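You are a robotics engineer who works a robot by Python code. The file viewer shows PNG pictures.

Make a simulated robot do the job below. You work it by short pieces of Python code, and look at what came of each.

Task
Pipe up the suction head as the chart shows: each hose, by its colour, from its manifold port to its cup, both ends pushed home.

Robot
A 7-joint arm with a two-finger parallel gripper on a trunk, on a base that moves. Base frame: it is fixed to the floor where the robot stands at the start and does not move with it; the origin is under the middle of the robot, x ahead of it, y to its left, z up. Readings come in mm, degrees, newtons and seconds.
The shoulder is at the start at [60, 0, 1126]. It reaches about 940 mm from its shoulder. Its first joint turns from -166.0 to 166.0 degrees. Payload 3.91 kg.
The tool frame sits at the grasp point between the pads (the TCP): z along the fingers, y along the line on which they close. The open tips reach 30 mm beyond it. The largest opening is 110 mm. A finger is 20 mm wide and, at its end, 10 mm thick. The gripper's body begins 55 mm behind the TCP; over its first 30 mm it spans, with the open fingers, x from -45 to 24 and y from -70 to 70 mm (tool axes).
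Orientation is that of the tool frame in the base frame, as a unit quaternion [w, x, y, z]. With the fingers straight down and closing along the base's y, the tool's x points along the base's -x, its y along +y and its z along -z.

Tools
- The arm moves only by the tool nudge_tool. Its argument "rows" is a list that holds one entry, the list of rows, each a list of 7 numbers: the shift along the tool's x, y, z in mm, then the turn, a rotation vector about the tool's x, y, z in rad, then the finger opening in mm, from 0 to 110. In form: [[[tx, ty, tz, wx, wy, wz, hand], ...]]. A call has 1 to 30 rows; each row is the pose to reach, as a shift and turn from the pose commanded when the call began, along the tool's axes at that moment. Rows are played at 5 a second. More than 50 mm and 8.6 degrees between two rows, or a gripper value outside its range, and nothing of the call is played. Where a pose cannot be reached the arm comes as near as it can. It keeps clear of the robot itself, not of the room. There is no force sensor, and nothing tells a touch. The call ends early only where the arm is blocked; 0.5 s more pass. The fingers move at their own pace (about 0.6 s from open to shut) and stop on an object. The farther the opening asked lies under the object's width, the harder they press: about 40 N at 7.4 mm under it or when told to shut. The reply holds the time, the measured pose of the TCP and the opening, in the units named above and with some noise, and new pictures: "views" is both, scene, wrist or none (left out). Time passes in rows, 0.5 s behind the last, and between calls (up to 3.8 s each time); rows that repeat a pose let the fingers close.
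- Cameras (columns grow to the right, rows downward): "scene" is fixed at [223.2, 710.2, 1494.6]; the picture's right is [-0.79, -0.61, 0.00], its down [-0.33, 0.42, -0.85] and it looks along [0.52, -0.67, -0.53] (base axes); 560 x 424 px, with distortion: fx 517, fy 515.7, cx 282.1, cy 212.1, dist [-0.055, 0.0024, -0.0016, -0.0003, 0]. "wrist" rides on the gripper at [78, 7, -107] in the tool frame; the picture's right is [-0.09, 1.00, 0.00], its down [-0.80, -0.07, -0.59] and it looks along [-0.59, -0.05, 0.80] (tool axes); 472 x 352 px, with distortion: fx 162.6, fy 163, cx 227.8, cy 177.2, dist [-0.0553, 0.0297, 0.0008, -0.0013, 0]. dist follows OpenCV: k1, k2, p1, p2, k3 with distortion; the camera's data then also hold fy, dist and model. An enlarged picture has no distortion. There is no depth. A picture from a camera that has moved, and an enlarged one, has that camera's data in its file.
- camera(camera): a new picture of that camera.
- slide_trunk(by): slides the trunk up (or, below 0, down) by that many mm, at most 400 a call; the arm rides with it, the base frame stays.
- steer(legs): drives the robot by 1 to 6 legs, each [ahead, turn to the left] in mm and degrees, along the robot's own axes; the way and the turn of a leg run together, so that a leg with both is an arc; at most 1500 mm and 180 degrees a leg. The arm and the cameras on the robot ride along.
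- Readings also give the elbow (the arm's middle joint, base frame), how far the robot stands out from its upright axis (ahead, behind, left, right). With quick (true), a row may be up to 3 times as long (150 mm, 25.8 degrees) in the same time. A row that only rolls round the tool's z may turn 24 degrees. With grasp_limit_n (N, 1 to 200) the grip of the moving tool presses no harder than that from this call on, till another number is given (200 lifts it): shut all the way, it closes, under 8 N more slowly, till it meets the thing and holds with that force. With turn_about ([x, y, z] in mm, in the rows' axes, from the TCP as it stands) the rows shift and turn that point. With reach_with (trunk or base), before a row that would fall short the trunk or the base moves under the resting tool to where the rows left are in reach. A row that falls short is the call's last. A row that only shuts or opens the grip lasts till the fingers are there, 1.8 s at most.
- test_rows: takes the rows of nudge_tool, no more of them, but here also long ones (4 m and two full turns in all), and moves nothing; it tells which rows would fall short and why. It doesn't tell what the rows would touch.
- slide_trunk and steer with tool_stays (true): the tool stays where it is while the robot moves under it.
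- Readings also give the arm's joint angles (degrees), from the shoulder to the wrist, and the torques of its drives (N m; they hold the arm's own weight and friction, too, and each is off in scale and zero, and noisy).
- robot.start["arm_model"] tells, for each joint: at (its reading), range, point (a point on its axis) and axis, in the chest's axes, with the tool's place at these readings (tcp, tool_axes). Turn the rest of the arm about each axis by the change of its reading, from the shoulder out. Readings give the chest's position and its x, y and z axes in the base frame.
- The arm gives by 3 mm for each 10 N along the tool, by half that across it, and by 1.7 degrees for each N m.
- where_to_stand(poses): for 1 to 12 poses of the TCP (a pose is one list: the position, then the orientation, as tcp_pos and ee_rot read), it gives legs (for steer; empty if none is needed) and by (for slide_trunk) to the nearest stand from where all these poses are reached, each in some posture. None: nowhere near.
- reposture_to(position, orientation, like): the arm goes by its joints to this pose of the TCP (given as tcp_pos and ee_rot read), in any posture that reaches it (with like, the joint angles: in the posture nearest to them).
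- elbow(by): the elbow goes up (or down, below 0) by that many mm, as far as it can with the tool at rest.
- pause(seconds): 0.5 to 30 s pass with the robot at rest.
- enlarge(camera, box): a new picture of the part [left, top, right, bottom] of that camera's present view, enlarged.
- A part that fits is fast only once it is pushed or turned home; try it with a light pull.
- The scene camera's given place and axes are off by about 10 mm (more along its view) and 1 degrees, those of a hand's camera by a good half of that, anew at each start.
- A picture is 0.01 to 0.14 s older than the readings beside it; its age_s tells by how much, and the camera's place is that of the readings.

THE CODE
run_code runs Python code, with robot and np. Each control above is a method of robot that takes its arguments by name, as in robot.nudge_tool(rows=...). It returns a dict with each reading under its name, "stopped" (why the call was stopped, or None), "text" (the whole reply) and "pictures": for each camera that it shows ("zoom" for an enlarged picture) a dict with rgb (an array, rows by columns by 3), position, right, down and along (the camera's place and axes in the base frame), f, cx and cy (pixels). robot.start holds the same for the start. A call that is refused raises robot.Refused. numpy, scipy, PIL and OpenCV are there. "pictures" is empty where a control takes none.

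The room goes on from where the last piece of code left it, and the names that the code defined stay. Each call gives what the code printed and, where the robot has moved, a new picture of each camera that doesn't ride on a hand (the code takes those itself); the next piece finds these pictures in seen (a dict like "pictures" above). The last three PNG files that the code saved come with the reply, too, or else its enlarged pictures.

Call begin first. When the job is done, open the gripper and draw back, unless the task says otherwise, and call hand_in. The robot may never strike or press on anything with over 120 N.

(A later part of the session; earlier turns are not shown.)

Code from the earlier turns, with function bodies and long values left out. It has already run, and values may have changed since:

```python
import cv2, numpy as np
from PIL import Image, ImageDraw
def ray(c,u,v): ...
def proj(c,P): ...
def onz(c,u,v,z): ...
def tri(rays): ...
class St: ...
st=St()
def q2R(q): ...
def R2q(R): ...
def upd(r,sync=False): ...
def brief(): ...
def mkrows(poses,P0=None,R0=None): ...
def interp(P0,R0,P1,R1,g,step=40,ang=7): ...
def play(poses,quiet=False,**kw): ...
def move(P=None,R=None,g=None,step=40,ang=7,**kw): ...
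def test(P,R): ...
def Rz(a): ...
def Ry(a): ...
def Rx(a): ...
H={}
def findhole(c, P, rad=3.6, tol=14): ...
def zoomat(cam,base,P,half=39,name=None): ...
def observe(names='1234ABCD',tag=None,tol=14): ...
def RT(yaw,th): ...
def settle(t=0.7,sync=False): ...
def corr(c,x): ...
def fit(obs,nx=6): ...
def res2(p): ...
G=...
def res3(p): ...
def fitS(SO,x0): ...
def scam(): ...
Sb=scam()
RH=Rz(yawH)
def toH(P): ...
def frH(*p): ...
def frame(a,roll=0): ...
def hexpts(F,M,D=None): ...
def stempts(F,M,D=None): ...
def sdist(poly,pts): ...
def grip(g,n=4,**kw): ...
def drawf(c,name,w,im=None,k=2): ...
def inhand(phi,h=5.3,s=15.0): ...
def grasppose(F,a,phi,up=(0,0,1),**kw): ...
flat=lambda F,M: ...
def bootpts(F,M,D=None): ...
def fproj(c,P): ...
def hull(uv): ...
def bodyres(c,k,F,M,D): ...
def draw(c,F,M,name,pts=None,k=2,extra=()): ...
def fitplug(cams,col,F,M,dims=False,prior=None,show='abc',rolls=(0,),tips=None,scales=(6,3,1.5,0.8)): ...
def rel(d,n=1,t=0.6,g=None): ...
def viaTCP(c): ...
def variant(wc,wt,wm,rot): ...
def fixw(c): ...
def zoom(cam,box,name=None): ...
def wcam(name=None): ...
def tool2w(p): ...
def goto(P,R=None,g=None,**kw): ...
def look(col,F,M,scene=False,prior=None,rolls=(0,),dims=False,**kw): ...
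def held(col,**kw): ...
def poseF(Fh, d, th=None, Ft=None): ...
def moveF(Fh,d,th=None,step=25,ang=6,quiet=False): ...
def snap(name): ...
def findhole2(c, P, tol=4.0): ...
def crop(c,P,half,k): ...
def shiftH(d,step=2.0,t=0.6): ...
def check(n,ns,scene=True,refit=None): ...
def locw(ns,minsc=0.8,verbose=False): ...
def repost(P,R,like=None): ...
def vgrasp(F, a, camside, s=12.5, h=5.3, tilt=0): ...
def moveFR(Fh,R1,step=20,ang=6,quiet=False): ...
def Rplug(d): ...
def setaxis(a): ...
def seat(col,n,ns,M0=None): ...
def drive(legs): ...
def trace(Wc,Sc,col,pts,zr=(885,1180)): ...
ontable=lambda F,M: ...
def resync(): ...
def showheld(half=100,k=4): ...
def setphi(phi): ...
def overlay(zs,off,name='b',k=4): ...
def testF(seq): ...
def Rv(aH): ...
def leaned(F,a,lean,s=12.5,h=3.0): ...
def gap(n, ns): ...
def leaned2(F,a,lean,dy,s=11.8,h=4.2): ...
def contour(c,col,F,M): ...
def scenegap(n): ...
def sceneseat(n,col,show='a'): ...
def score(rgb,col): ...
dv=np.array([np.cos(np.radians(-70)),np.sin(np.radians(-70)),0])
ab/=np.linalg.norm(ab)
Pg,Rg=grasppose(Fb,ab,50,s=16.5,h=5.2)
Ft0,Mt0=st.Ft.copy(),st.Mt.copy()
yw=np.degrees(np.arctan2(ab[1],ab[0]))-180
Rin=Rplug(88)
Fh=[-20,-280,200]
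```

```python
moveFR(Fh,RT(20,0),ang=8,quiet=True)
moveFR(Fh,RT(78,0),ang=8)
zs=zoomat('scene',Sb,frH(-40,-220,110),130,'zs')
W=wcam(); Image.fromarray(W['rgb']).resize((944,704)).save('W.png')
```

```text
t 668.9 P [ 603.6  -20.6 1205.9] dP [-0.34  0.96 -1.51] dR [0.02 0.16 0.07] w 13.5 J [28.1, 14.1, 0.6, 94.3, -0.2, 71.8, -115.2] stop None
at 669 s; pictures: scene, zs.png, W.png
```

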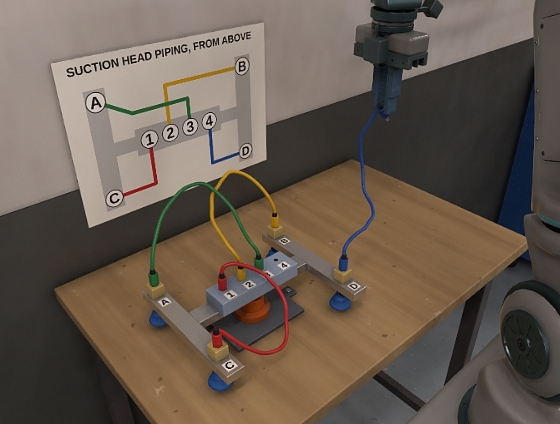

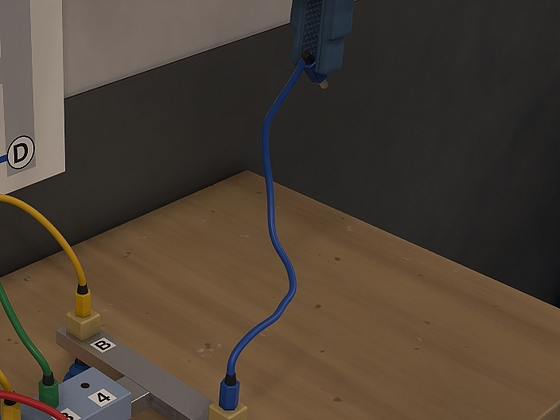

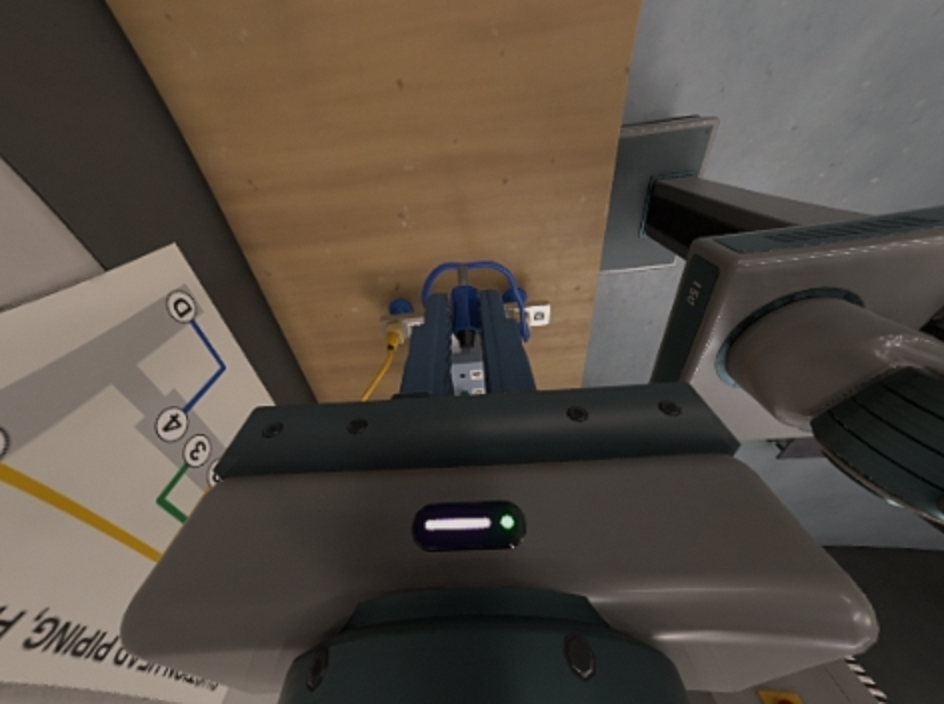

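```python
moveFR([-15,-150,215],Rin,step=15,ang=5,quiet=True)
moveFR([0,-54,200],Rin,step=15,ang=5)
print(toH(st.r['elbow']))
zs=zoomat('scene',Sb,frH(-40,-100,110),130,'zs')
W=wcam(); Image.fromarray(W['rgb']).resize((944,704)).save('W.png')
```

```text
t 673.1 P [ 657.1  171.6 1200.4] dP [-0.78  0.47 -0.59] dR [-0.09  0.03 -0.03] w 13.5 J [28.2, 14.8, 10.3, 102.9, 37.2, 78.0, -118.5] stop None
[-321.42 -115.52  515.27]
at 673 s; pictures: scene, zs.png, W.png
```

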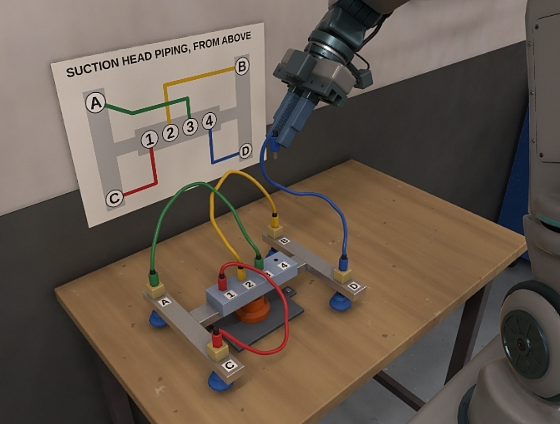

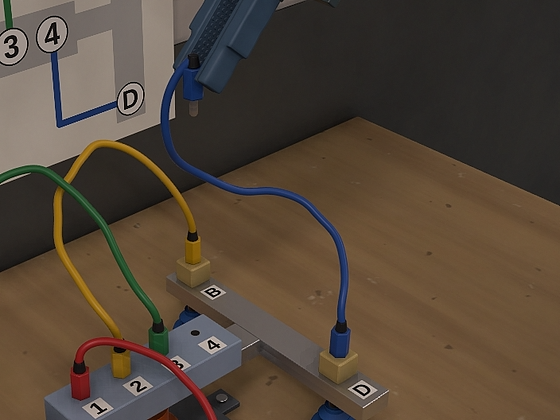

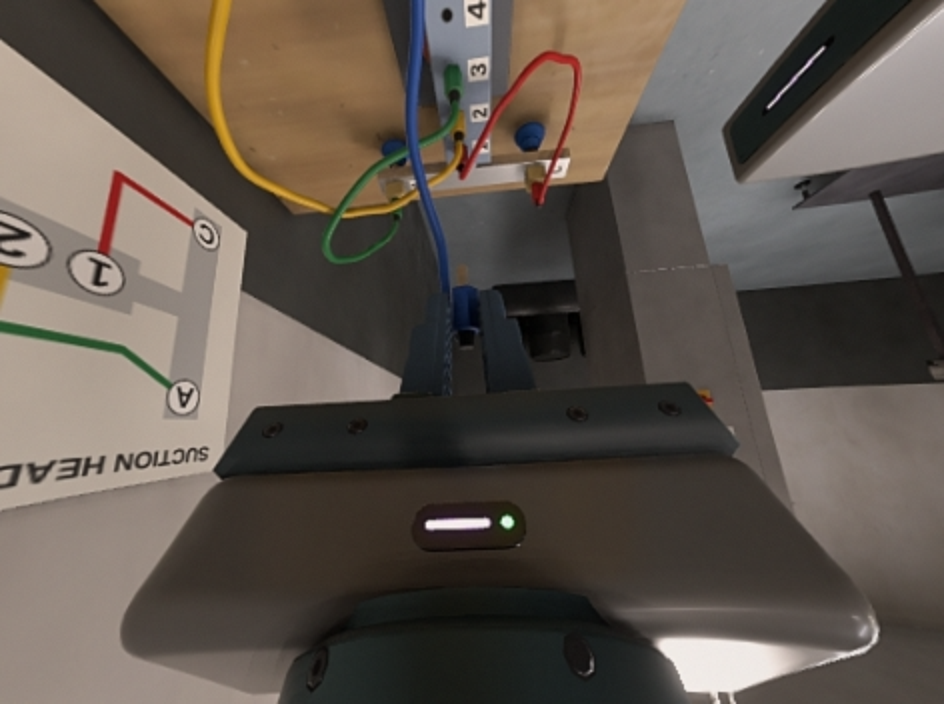

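```python
print(testF([([0,-200,200],Rin),([0,-340,140],Rin),([0,-400,30],Rin),([0,-400,-40],Rin)]))
moveFR([0,-200,200],Rin,step=15,quiet=True)
moveFR([0,-340,130],Rin,step=15,quiet=True)
moveFR([0,-400,30],Rin,step=12)
zs=zoomat('scene',Sb,frH(-40,-260,20),110,'zs')
W=wcam(); Image.fromarray(W['rgb']).resize((944,704)).save('W.png')
```

```text
every row is in reach
t 680.7 P [ 597.4 -170.  1031.2] dP [ 0.6  -0.57  0.21] dR [ 0.09 -0.01  0.04] w 13.5 J [49.6, 54.7, 0.7, 63.0, 26.1, 93.7, -142.3] stop None
at 681 s; pictures: scene, zs.png, W.png
```

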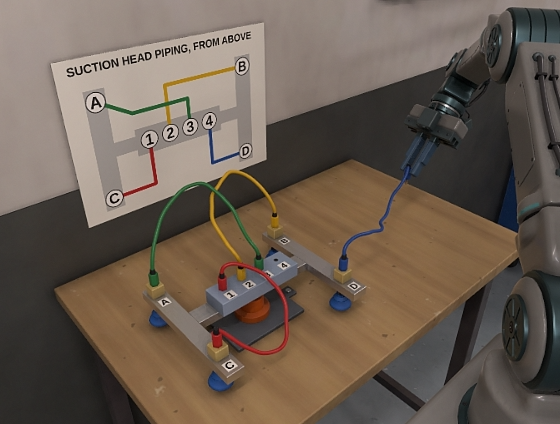

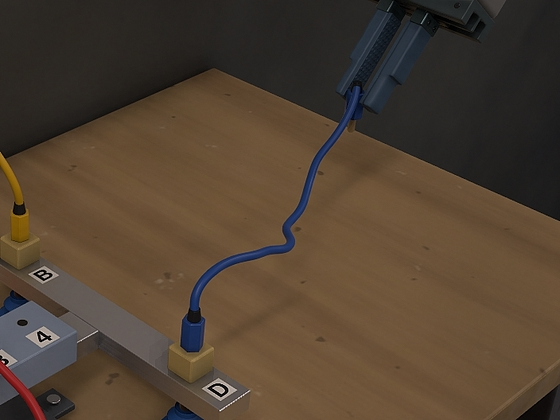

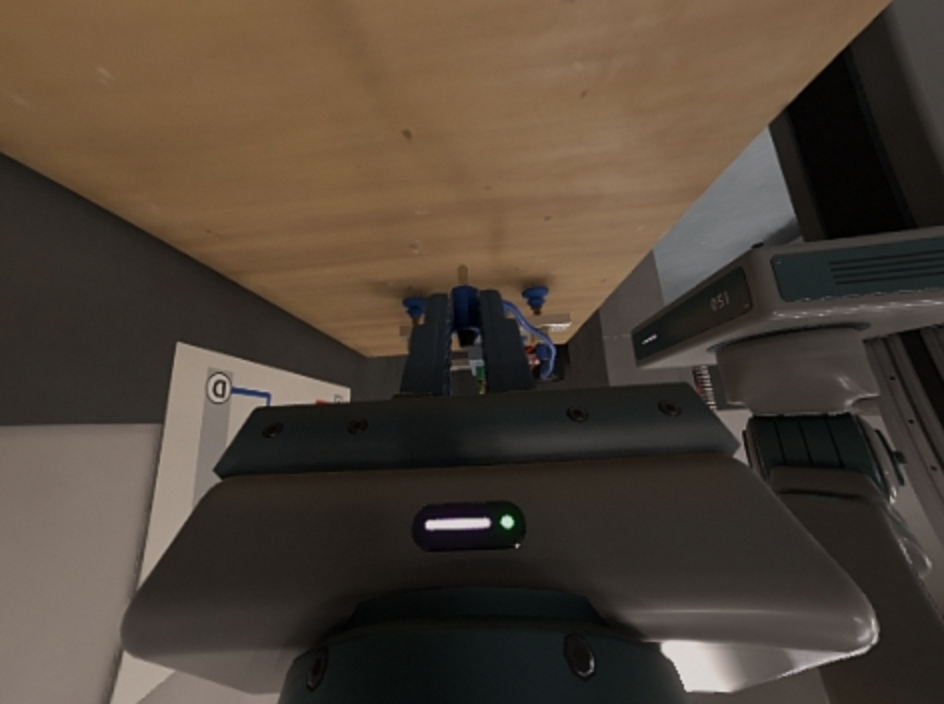

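```python
moveFR([0,-405,-55],Rin,step=10,quiet=True)
zs=zoomat('scene',Sb,frH(-40,-260,-10),110,'zs1')
moveFR([0,-320,-55],Rin,step=10,quiet=True)
zs=zoomat('scene',Sb,frH(-40,-240,-10),110,'zs2')
moveFR([0,-250,-55],Rin,step=10)
zs=zoomat('scene',Sb,frH(-40,-200,-10),110,'zs3')
```

```text
t 687.3 P [623.1 -21.8 944.9] dP [-0.18 -0.01 -1.09] dR [-0.17 -0.04 -0.06] w 13.5 J [41.5, 48.1, 3.6, 93.5, 31.6, 68.1, -145.8] stop None
at 687 s; pictures: scene, zs1.png, zs2.png, zs3.png
```

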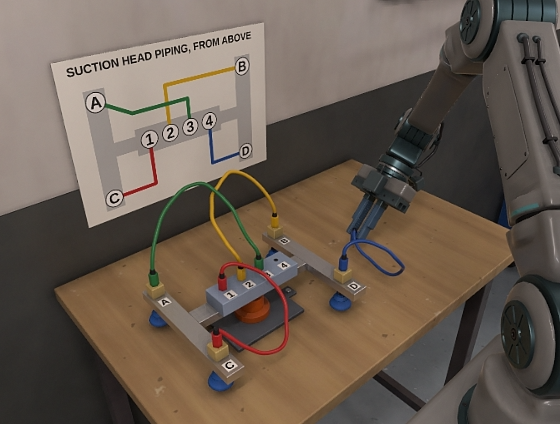

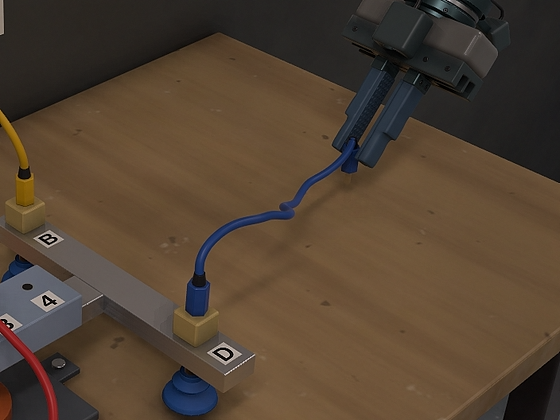

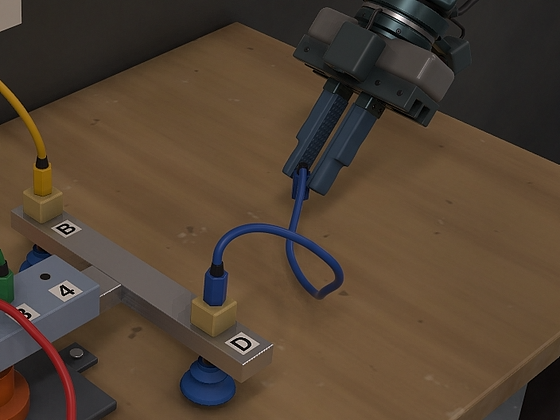

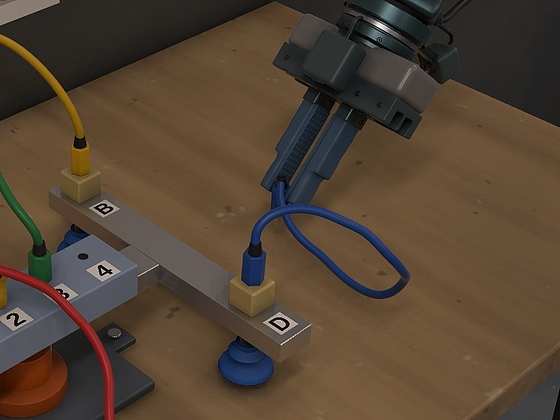

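```python
moveFR([0,-230,28],Rin,step=10,quiet=True)
moveFR([0,-170,28],Rin,step=10,quiet=True)
zs=zoomat('scene',Sb,frH(-40,-170,20),110,'zs1')
moveFR([0,-110,28],Rin,step=8)
zs=zoomat('scene',Sb,frH(-30,-130,20),110,'zs2')
W=wcam(); Image.fromarray(W['rgb']).resize((944,704)).save('W.png')
```

```text
t 693.6 P [ 647.3  116.  1028.2] dP [-0.7  -0.01 -0.79] dR [-0.17 -0.04 -0.06] w 13.5 J [32.8, 31.6, 8.8, 109.4, 37.3, 62.4, -136.7] stop None
at 694 s; pictures: scene, zs1.png, zs2.png, W.png
```

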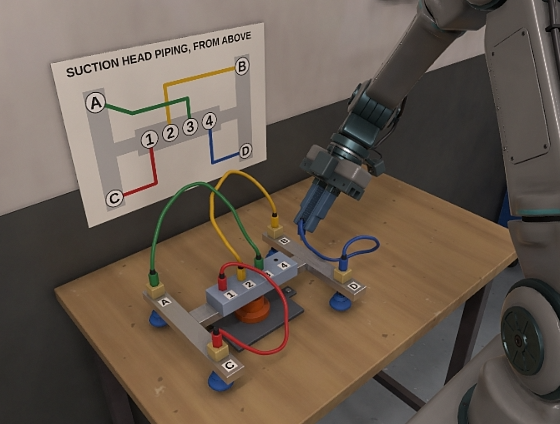

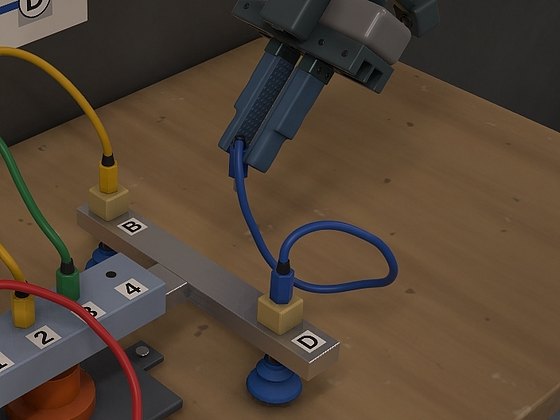

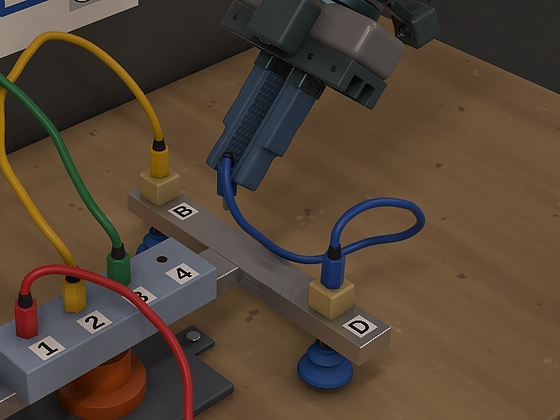

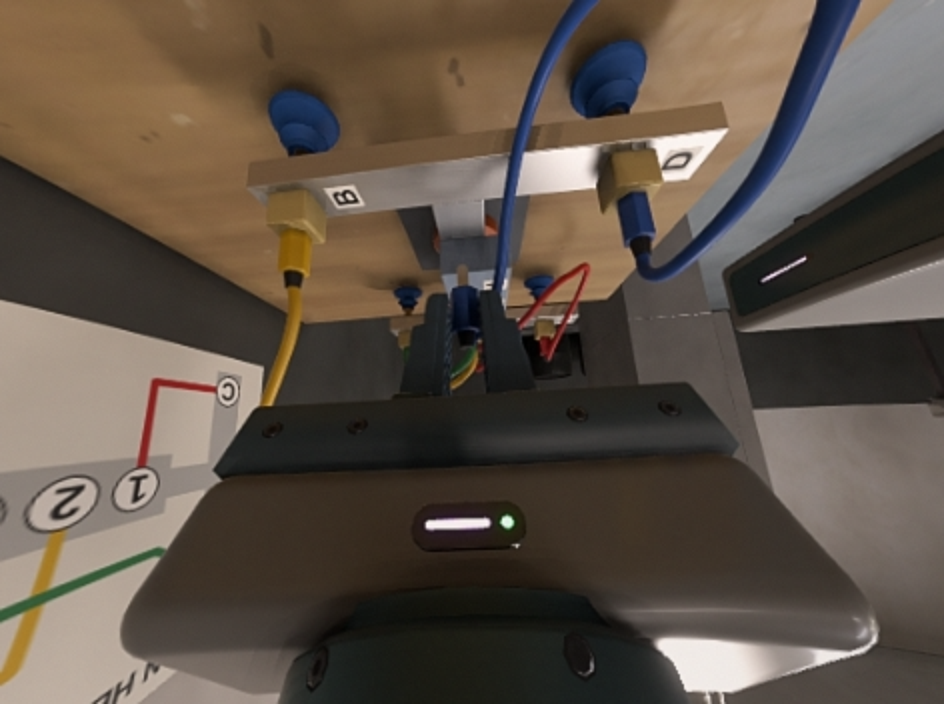

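```python
print(G['4'])
moveFR(G['4']+[0,-20,24],Rin,step=6,quiet=True)
moveFR(G['4']+[0,0,22],Rin,step=4,quiet=True); settle(0.8); brief()
e=check('4','4')
zs=zoomat('scene',Sb,H['4']+[0,0,15],47,'zs')
```

```text
(0, -54, 0)
Traceback (most recent call last):
  File "code136", line 2, in <module>
    moveFR(G['4']+[0,-20,24],Rin,step=6,quiet=True)
           ~~~~~~^~~~~~~~~~~
TypeError: can only concatenate tuple (not "list") to tuple
at 694 s; pictures: none, as the robot has not moved
```

```python
G4=np.array(G['4'],float); print(toH(H['4']))
moveFR(G4+[0,-20,24],Rin,step=6,quiet=True)
moveFR(G4+[0,0,22],Rin,step=4,quiet=True); settle(0.8); brief()
zs=zoomat('scene',Sb,H['4']+[0,0,15],47,'zs')
e=check('4','4')
```

```text
[ -0. -54.   0.]
t 697.8 P [ 657.4  171.2 1021.8] dP [-0.48  0.07 -1.19] dR [-0.17 -0.04 -0.06] w 13.5 J [27.9, 30.2, 10.4, 113.7, 41.2, 57.0, -135.2] stop None
  holes 4 hand off [ 0.45 -0.5  -0.84] rot [-0. -0.  0.] res max 0.0
F rel [ 0.5  -0.55 21.13] tip rel [ 0.52 -0.57  7.13] axis [ 0. -0. -1.] dP [-0.49 -0.02 -1.19] w 13.5 tq [-0.75, -17.01, 0.87, -5.1, 0.45, 0.37, 0.03]
at 698 s; pictures: scene, zs.png, a.png, b.png
```

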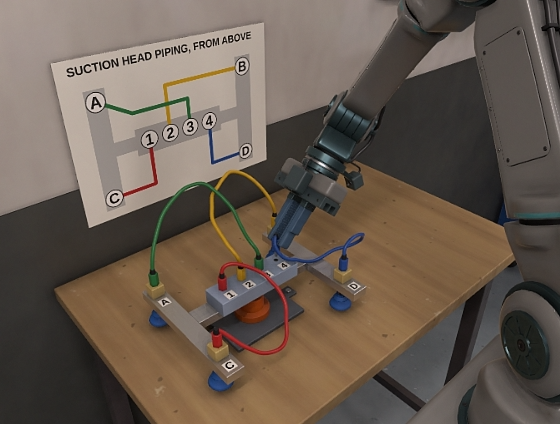

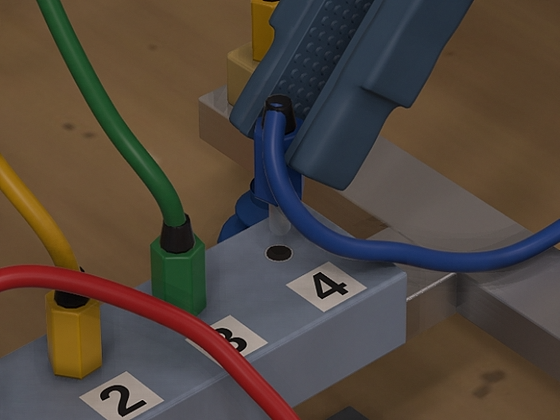

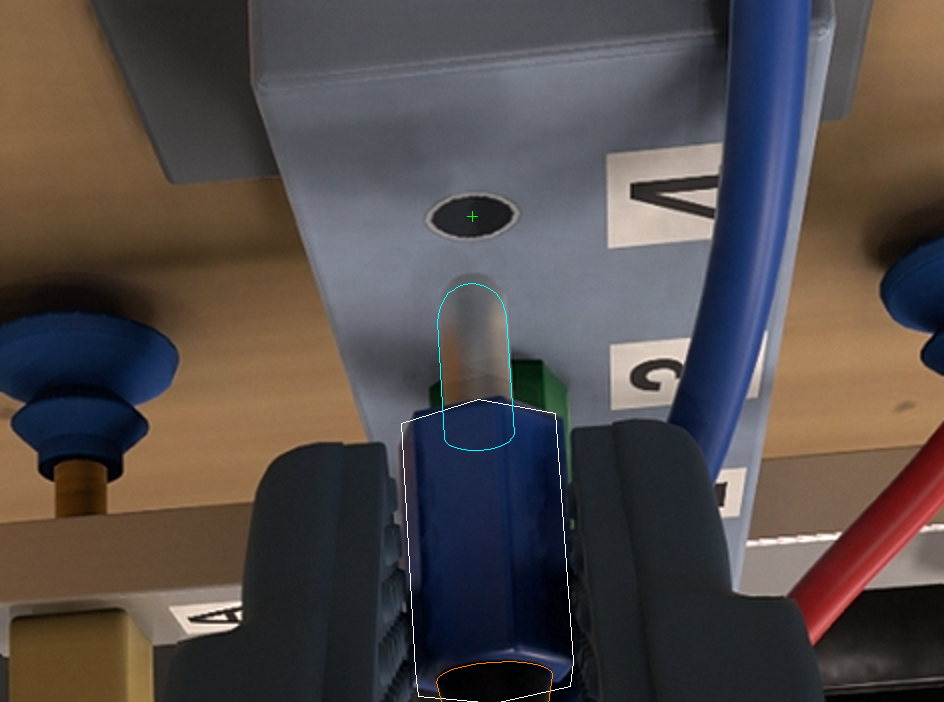

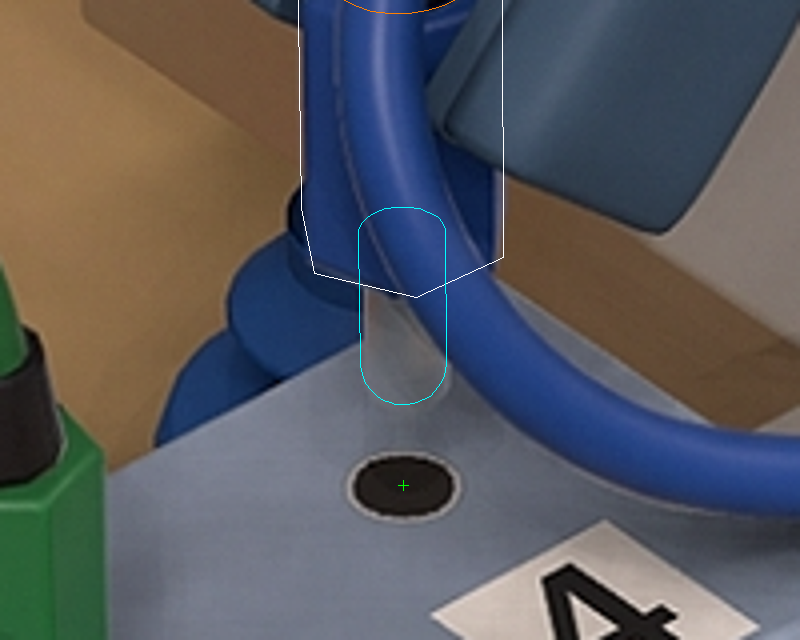

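```python
shiftH([-0.3,0.5,-5.0],step=1.5); brief()
e=check('4','4')
```

```text
t 699.4 P [ 657.3  171.2 1018.4] dP [-0.38 -0.48  0.41] dR [-0.17 -0.04 -0.06] w 13.5 J [27.9, 30.6, 10.5, 113.9, 41.4, 56.5, -135.6] stop None
  holes 4 hand off [ 0.15 -0.11 -0.18] rot [-0. -0.  0.] res max 0.0
F rel [-0.14  0.34 16.78] tip rel [-0.13  0.32  2.78] axis [ 0. -0. -1.] dP [-0.29 -0.54  0.41] w 13.5 tq [-0.71, -17.12, 0.82, -5.1, 0.42, 0.34, 0.04]
at 699 s; pictures: scene, a.png, b.png
```

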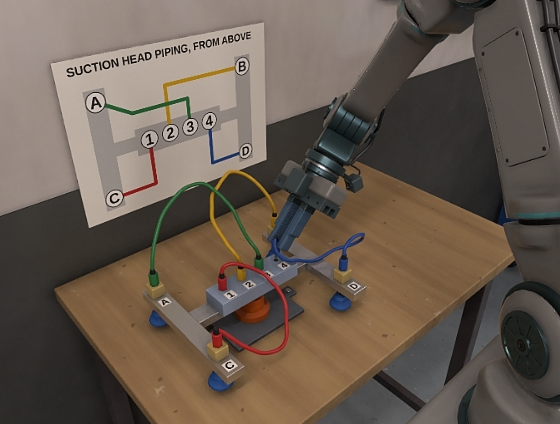

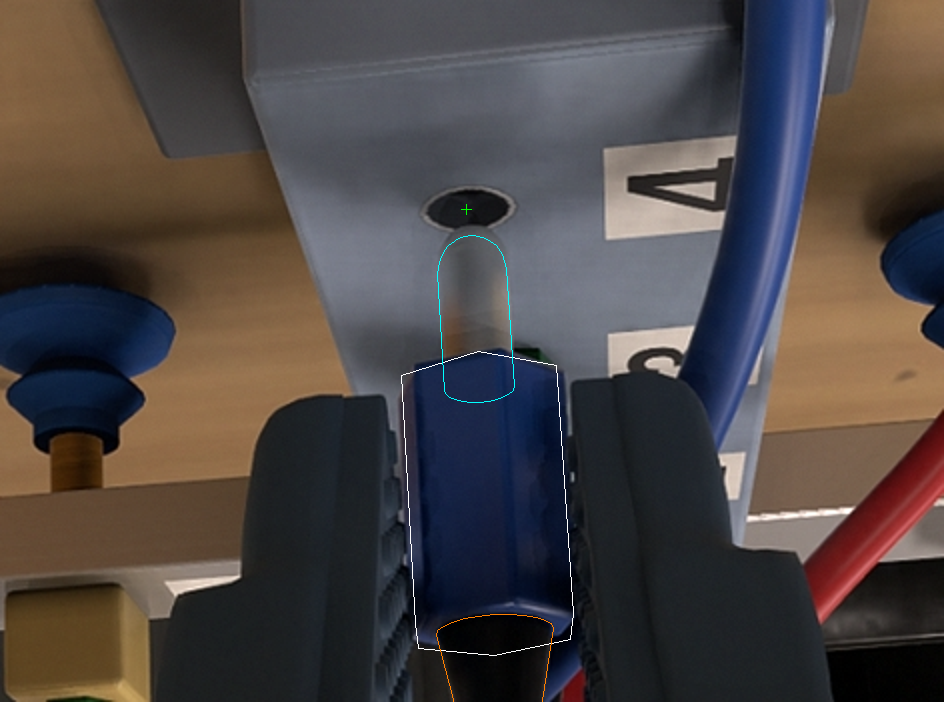

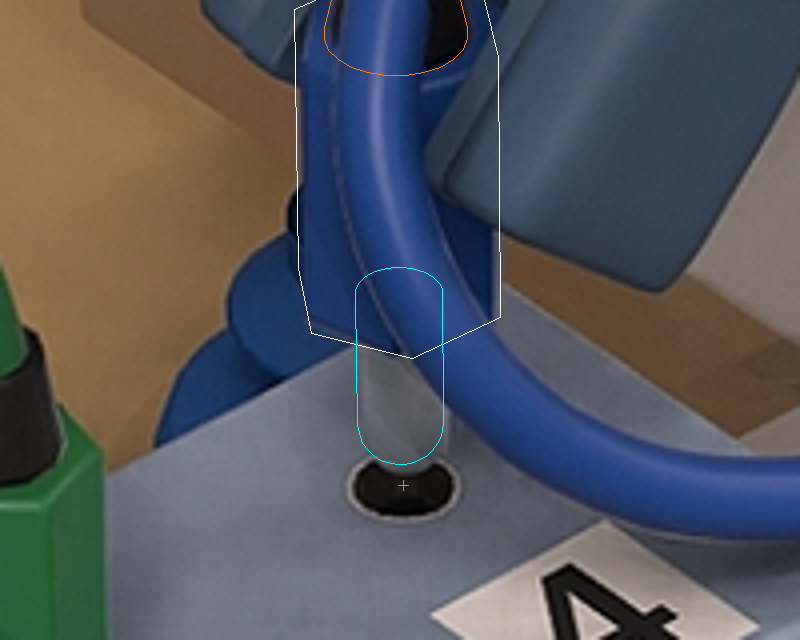

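```python
def look4(msg=''):
    b=wcam(); zw=zoomat('wrist',b,H['4']+[0,0,14]); Fw=st.cP+st.eR@st.Ft; Mw=st.eR@st.Mt
    draw(zw,Fw,Mw,'a',extra=[H['4']]); st.zw=zw
    zs=zoomat('scene',Sb,H['4']+[0,0,10],47); draw(crop(zs,H['4']+[0,0,14],130,4),Fw,Mw,'b',k=4,extra=[H['4']]); st.zs=zs
    print(msg,'cmd F',toH(Fw)-G4,'dP',(st.P-st.cP)@RH,'w',st.w,'tq',st.r['joint torques'])
shiftH([0.1,0,-4.0],step=1.5); print((st.P-st.cP)@RH, st.r['joint torques'])
shiftH([0,0,-5.0],step=1.5); look4()
```

```text
[-0.61  0.13 -0.69] [-0.74, -17.23, 0.84, -4.94, 0.4, 0.37, 0.03]
 cmd F [-0.11  0.6   8.07] dP [-1.28  1.03  1.21] w 13.5 tq [-0.56, -15.65, 0.5, -4.17, 0.0, -0.12, 0.01]
at 703 s; pictures: scene, a.png, b.png
```

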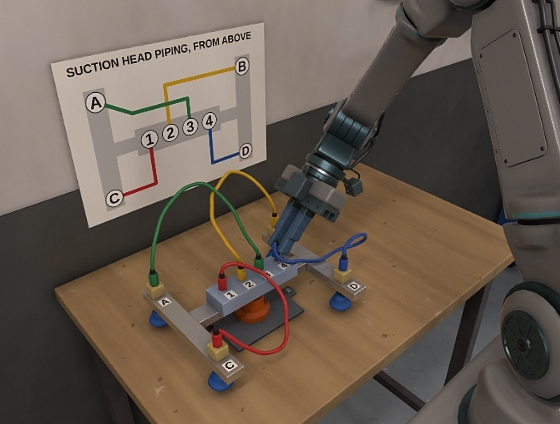

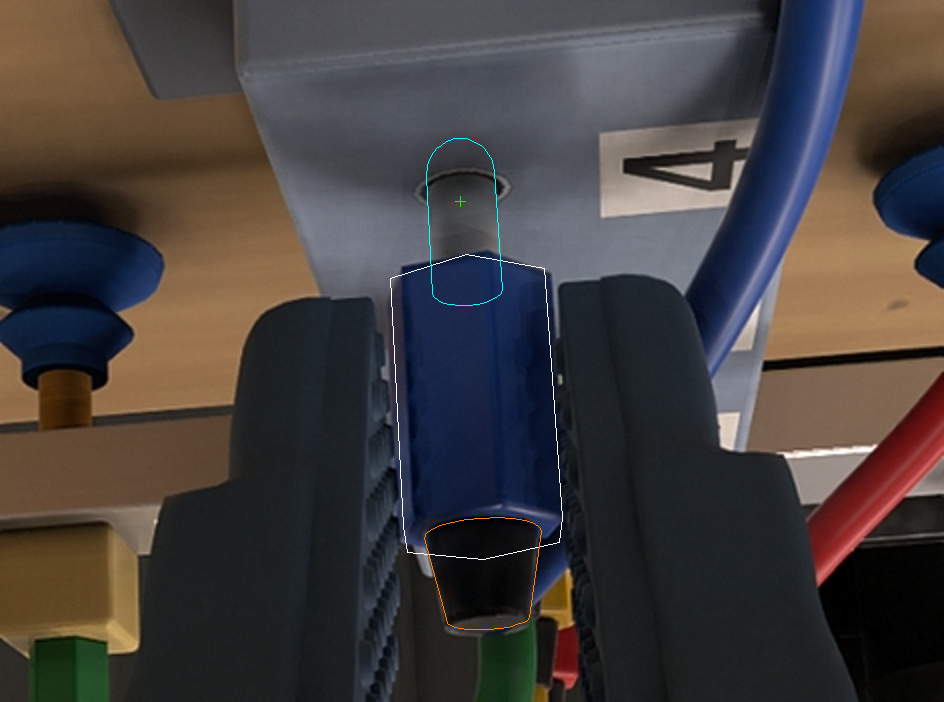

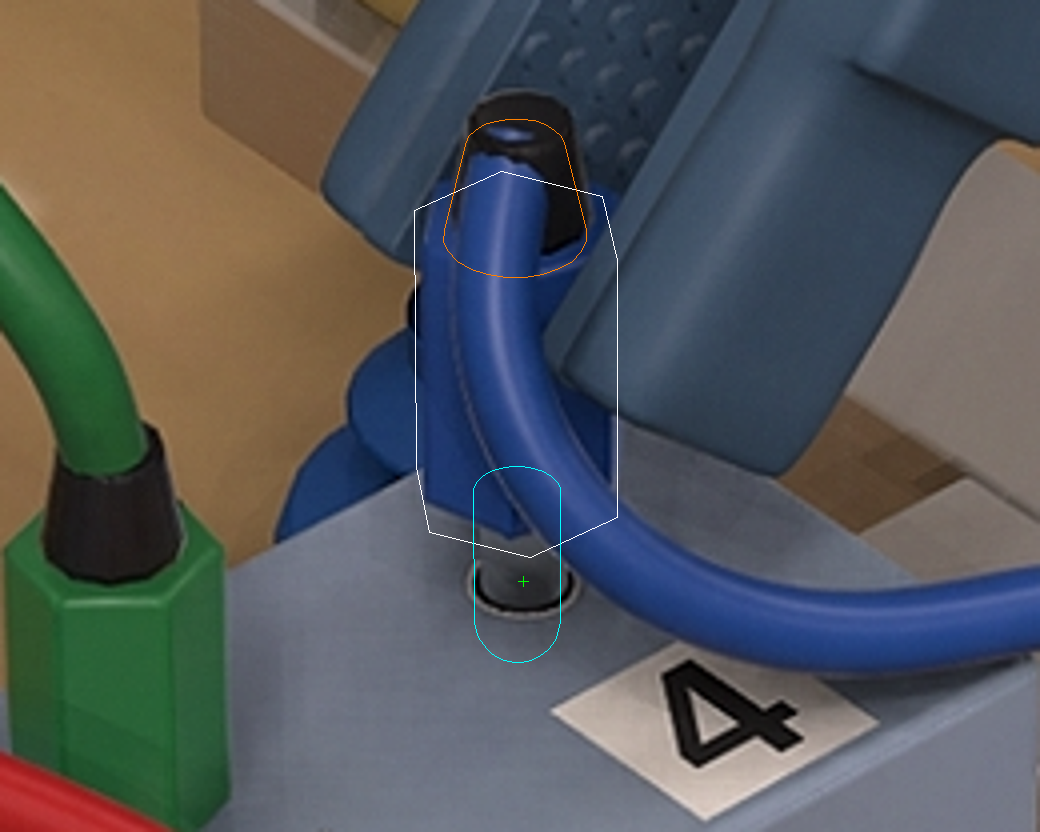

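```python
try: print('old dv',dv)
except Exception as e: print(e)
dv=np.array([np.cos(np.radians(88)),np.sin(np.radians(88)),0]); dn=np.array([0,0,-1.])
def rep(): print('cmd F',toH(tool2w(st.Ft))-G4,'dP',(st.P-st.cP)@RH,'w',st.w,'tq',st.r['joint torques'])
shiftH(4*dn,step=1.5); rep()
shiftH(3.5*dn+0.3*dv,step=1.5); look4()
```

```text
old dv [ 0.34 -0.94  0.  ]
cmd F [-0.2  0.5  4. ] dP [0.28 0.29 2.21] w 13.5 tq [-0.61, -15.1, 0.32, -3.93, -0.16, -0.25, 0.02]
 cmd F [-0.15  1.06  0.68] dP [-0.26 -1.62  3.61] w 13.5 tq [-0.52, -12.84, -0.29, -2.79, -0.75, -0.81, 0.02]
at 706 s; pictures: scene, a.png, b.png
```

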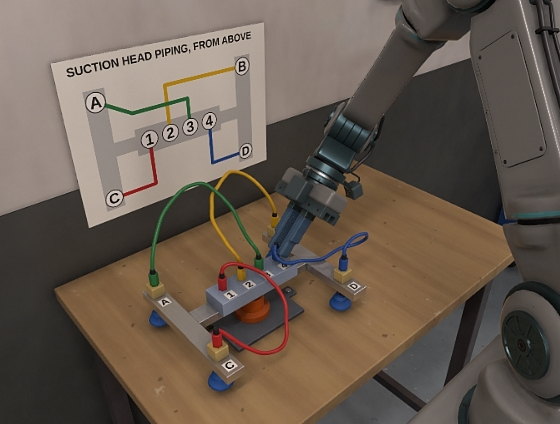

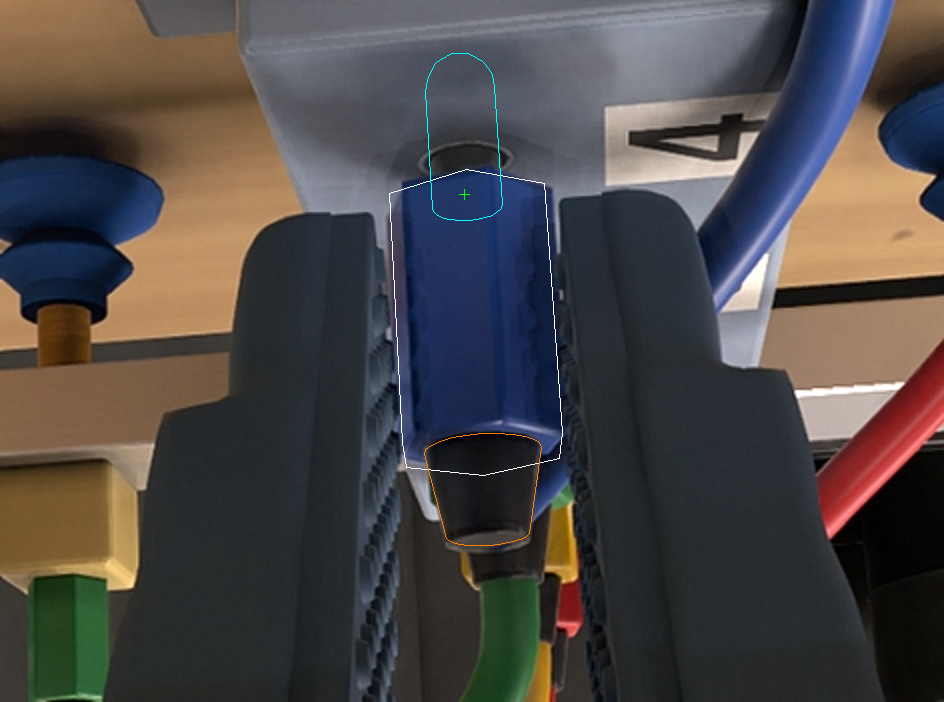

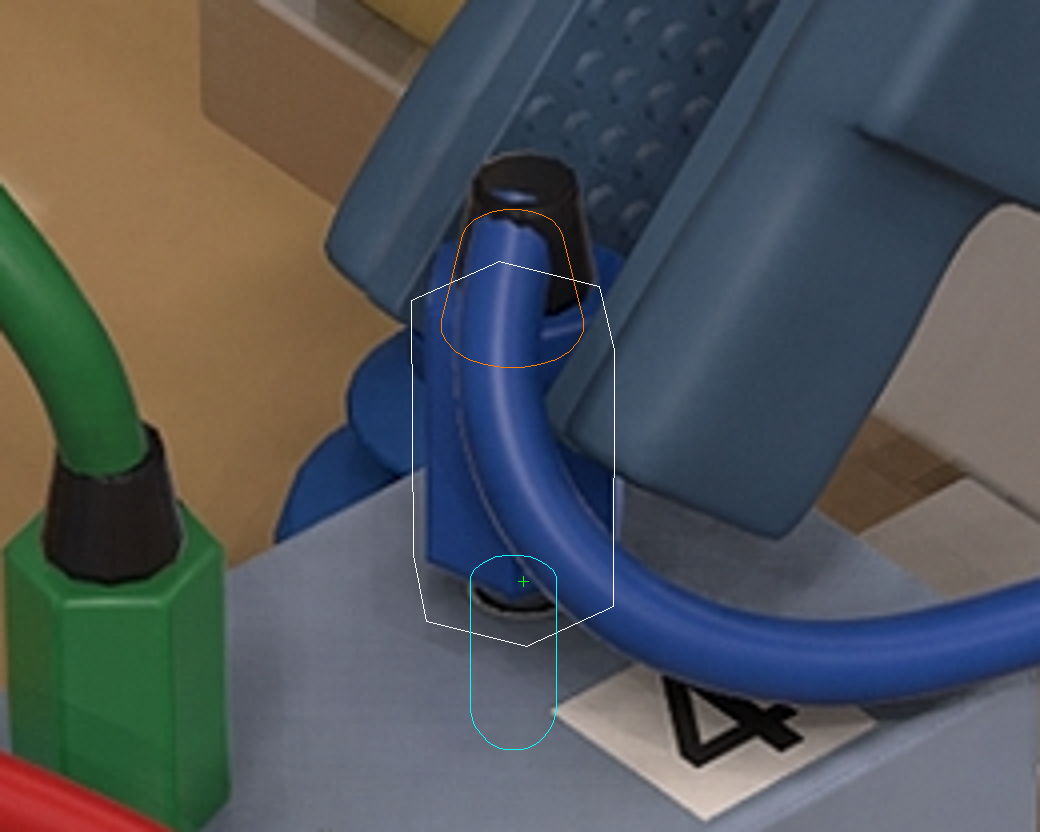

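```python
shiftH(2.5*dn+0.4*dv,step=1.0); rep()
shiftH(2.5*dn+0.4*dv,step=1.0); rep()
shiftH(1.5*dn,step=1.0); look4()
```

```text
cmd F [-0.18  1.2  -2.  ] dP [-0.46 -0.94  2.71] w 13.5 tq [-0.45, -13.55, -0.09, -3.17, -0.56, -0.63, 0.02]
cmd F [-0.16  1.6  -4.5 ] dP [-0.27 -0.8   5.21] w 13.5 tq [-0.46, -12.48, -0.33, -2.53, -0.83, -0.88, 0.01]
 cmd F [-0.07  2.01 -5.72] dP [-0.15 -0.88  6.61] w 13.5 tq [-0.77, -10.51, -0.48, -2.11, -0.96, -1.45, 0.01]
at 710 s; pictures: scene, a.png, b.png
```

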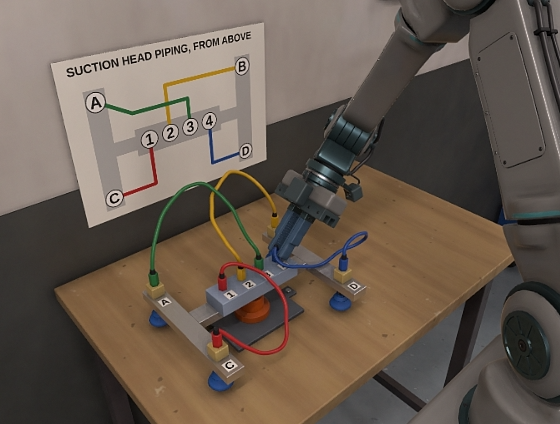

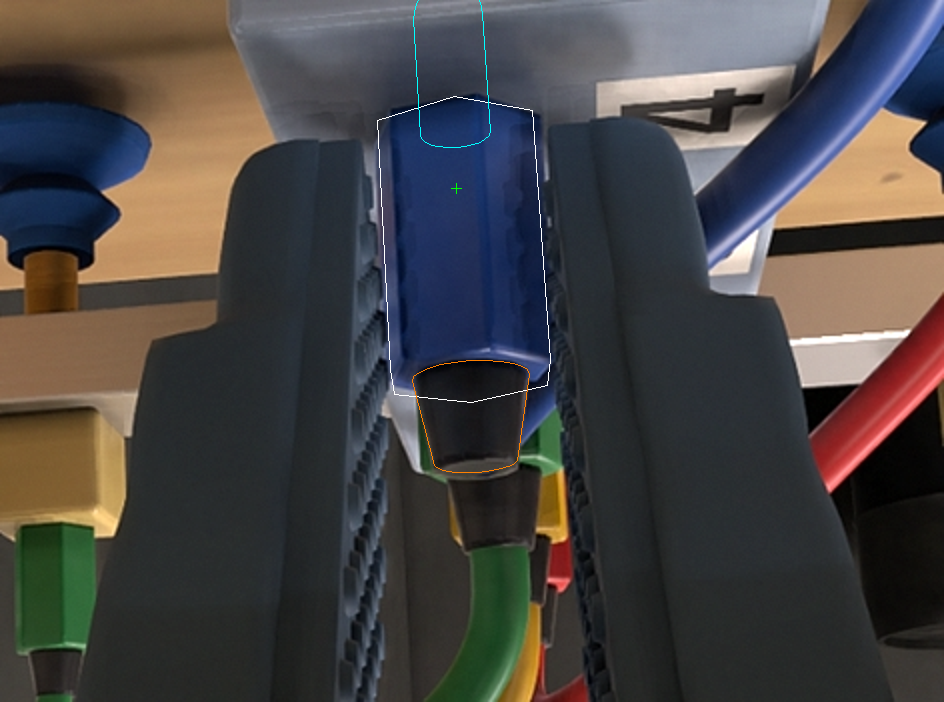

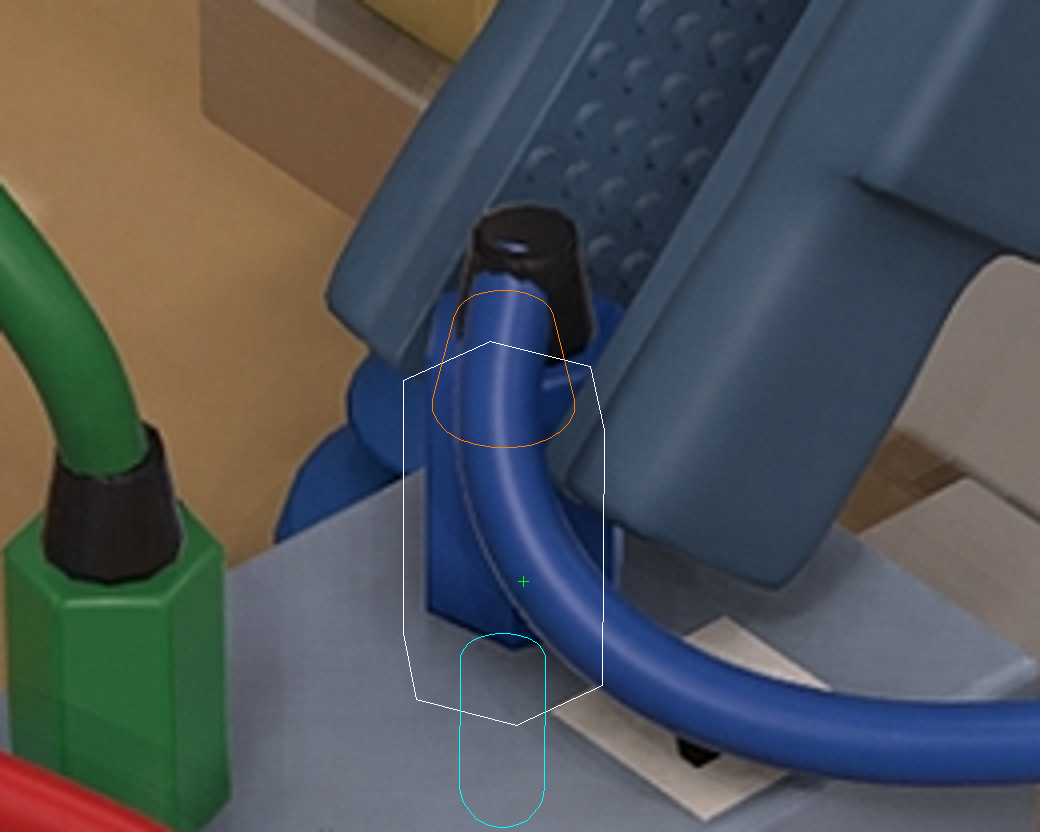

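```python
def cropS():
    zs=zoomat('scene',Sb,H['4']+[0,0,10],47); return crop(zs,H['4']+[0,0,14],110,2)['rgb']
ims=[cropS()]
shiftH(1.0*dn,step=1.0); rep(); ims.append(cropS())
shiftH(-6.9*dn-1.3*dv,step=1.5); rep(); ims.append(cropS())
shiftH(-2.6*dn,step=1.0,t=1.0); rep(); ims.append(cropS())
shiftH(2.6*dn,step=1.0); rep(); ims.append(cropS())
Image.fromarray(np.concatenate(ims[1:],1)).save('pull.png')
```

```text
cmd F [-0.16  1.6  -7.  ] dP [-0.15 -0.88  7.51] w 13.5 tq [-0.77, -9.63, -0.79, -1.73, -1.23, -1.72, 0.01]
cmd F [-0.21  0.3  -0.1 ] dP [-0.1   0.93  0.81] w 13.5 tq [-0.58, -16.36, 0.53, -4.31, 0.01, 0.06, 0.05]
cmd F [-0.21  0.3   2.5 ] dP [-0.82  1.01 -2.49] w 13.5 tq [-0.07, -20.3, 1.04, -7.42, 1.21, 0.41, 0.0]
cmd F [-0.21  0.3  -0.1 ] dP [-0.89  0.79  0.01] w 13.5 tq [-0.03, -17.36, 0.5, -5.99, 0.54, -0.32, 0.0]
at 716 s; pictures: scene, pull.png
```

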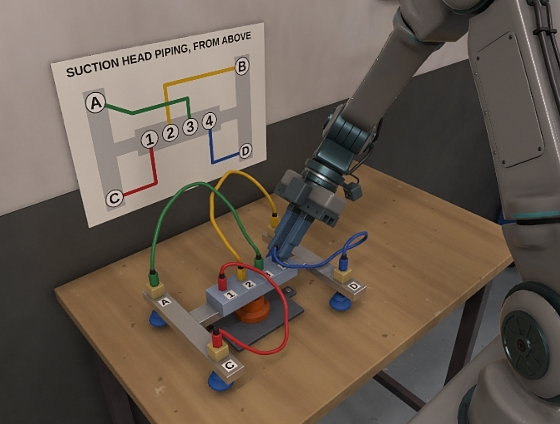

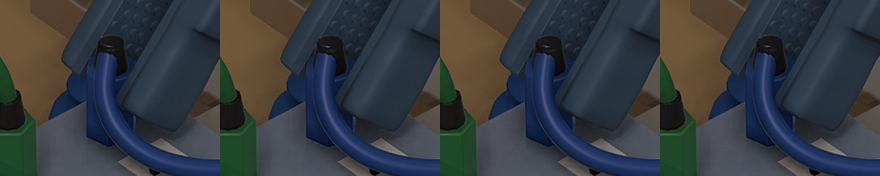

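```python
shiftH(4.5*dn+0.8*dv,step=1.5); rep()
shiftH(-4.3*dn-0.8*dv,step=1.5); rep()
grip(22,4)
move(st.cP-28*st.cR[:,2]+[0,0,4],step=5,quiet=True); settle(0.5)
zs=zoomat('scene',Sb,H['4']+[0,0,15],47,'zs')
b=wcam(); zw=zoomat('wrist',b,H['4']+[0,0,14],39,'zw')
```

```text
cmd F [-0.18  1.1  -4.6 ] dP [-1.17 -0.26  4.31] w 13.5 tq [-0.26, -13.08, -0.35, -3.45, -0.56, -0.99, 0.03]
cmd F [-0.21  0.3  -0.3 ] dP [-1.08  0.76  0.11] w 13.5 tq [-0.44, -16.71, 0.49, -4.66, 0.17, -0.05, 0.04]
t 719.6 P [ 657.8  172.1 1000.7] dP [0.07 0.63 0.01] dR [ 0.09 -0.01  0.04] w 22.4 J [28.4, 32.9, 11.0, 114.0, 41.9, 54.6, -137.3] stop None
at 722 s; pictures: scene, zs.png, zw.png
```

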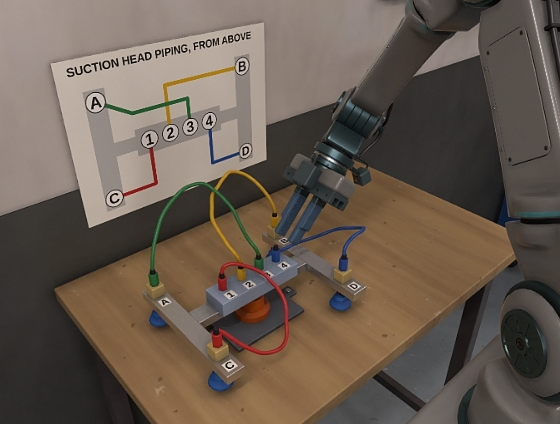

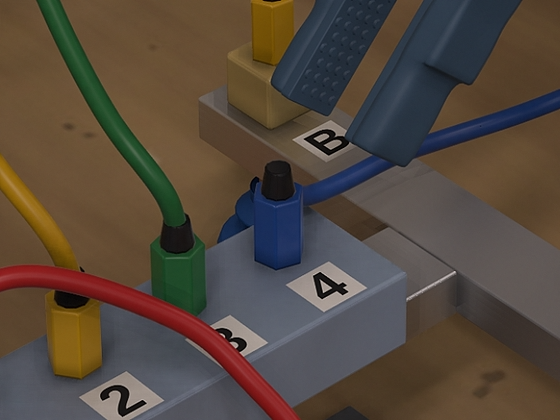

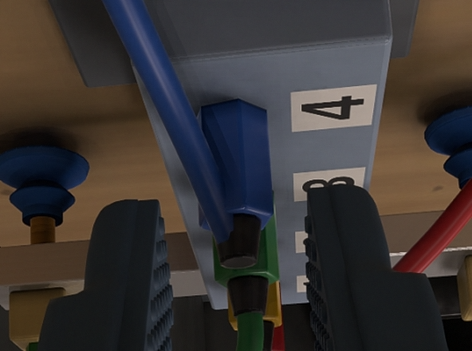

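```python
move(st.cP-30*st.cR[:,2]+[0,0,20],step=8,quiet=True)
goto(st.cP+RH@np.array([0,-90,90]),step=15)
cols={'1':'red','C':'red','2':'yellow','B':'yellow','3':'green','A':'green','4':'blue','D':'blue'}
ims=[]
for n in ['1','2','3','4','A','B','C','D']:
    try: ims.append(sceneseat(n,cols[n]))
    except Exception as e: print(n,e)
w_,h_=ims[0].size; print(w_,h_)
sh=Image.new('RGB',(w_*4//2,h_*2//2))
for i,im in enumerate(ims): sh.paste(im.resize((w_//2,h_//2)),((i%4)*w_//2,(i//4)*h_//2))
sh.save('seats.png')
zs=zoomat('scene',Sb,frH(0,-20,20),150,'zs')
```

```text
t 726.2 P [ 632.7   46.1 1157.5] dP [-1.17  0.19 -1.16] dR [ 0.09 -0.01  0.04] w 22.4 J [37.8, 24.8, 6.2, 95.3, 32.4, 83.7, -129.8] stop None
fit cost 95.4 med 0.38 F [681.6  299.   968.36] H [-0.01 53.99  0.33] axis [ 0.    0.01 -1.  ] corner [0.25 0.97 0.02] {}
   gap 1 0.33
fit cost 114.0 med 0.25 F [675.23 263.55 968.35] H [-0.02 17.98  0.32] axis [ 0.01  0.   -1.  ] corner [0.17 0.99 0.  ] {}
   gap 2 0.32
fit cost 232.4 med 0.53 F [668.86 228.11 968.48] H [ -0.02 -18.03   0.45] axis [ 0.  0. -1.] corner [-0.07  1.    0.  ] {}
   gap 3 0.45
fit cost 302.1 med 0.54 F [662.54 192.71 967.45] H [  0.01 -53.99  -0.58] axis [-0.01  0.   -1.  ] corner [ 0.53  0.85 -0.  ] {}
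   gap 4 -0.58
fit cost 122.7 med 0.31 F [777.78 353.85 962.4 ] H [ 84.98 124.97  -5.63] axis [-0.    0.01 -1.  ] corner [0.74 0.68 0.01] {}
   gap A 0.37
fit cost 50.0 med 0.22 F [733.67 107.81 961.71] H [  85.   -125.     -6.32] axis [-0.01  0.   -1.  ] corner [0.29 0.96 0.  ] {}
   gap B -0.32
fit cost 374.7 med 0.75 F [610.41 383.83 962.18] H [-85.05 124.92  -5.84] axis [ 0.    0.02 -1.  ] corner [0.13 0.99 0.02] {}
   gap C 0.16
fit cost 88.2 med 0.24 F [566.33 137.82 962.57] H [ -85.01 -125.     -5.46] axis [ 0.    0.01 -1.  ] corner [0.64 0.77 0.01] {}
   gap D 0.54
440 352
at 726 s; pictures: scene, seats.png, zs.png
```

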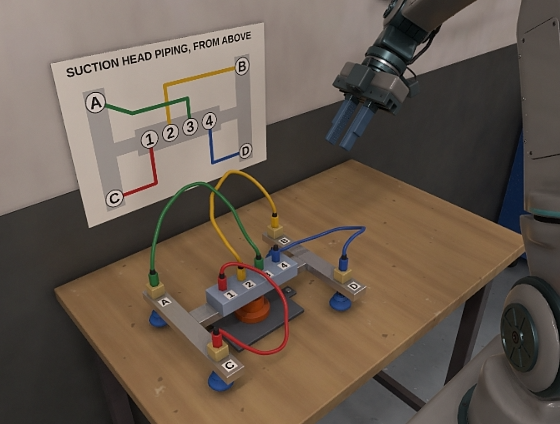

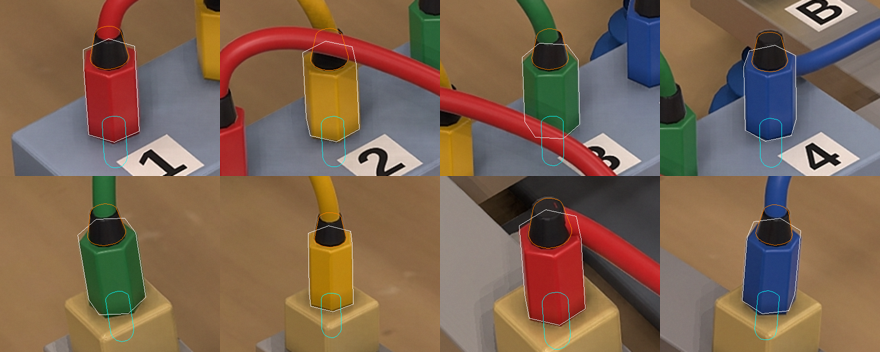

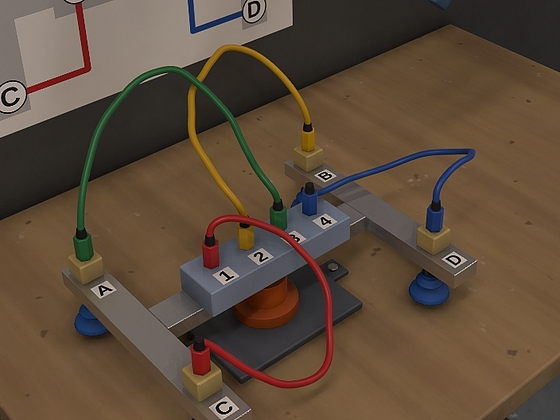

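```python
Rt=RT(78,0)
print(test(frH(-30,-130,230),Rt))
goto(frH(-30,-130,230),Rt,step=15,ang=6)
W=wcam(); S=scam()
Image.fromarray(W['rgb']).resize((944,704)).save('W.png')
zs=zoomat('scene',Sb,frH(-40,-150,20),75,'zs')
```

```text
every row is in reach
t 728.6 P [ 619.9  122.9 1196.8] dP [ 0.31 -0.29 -1.23] dR [-0.27 -0.22 -0.18] w 22.4 J [17.6, 6.1, 8.1, 106.1, -1.2, 67.7, -96.5] stop None
at 729 s; pictures: scene, W.png, zs.png
```

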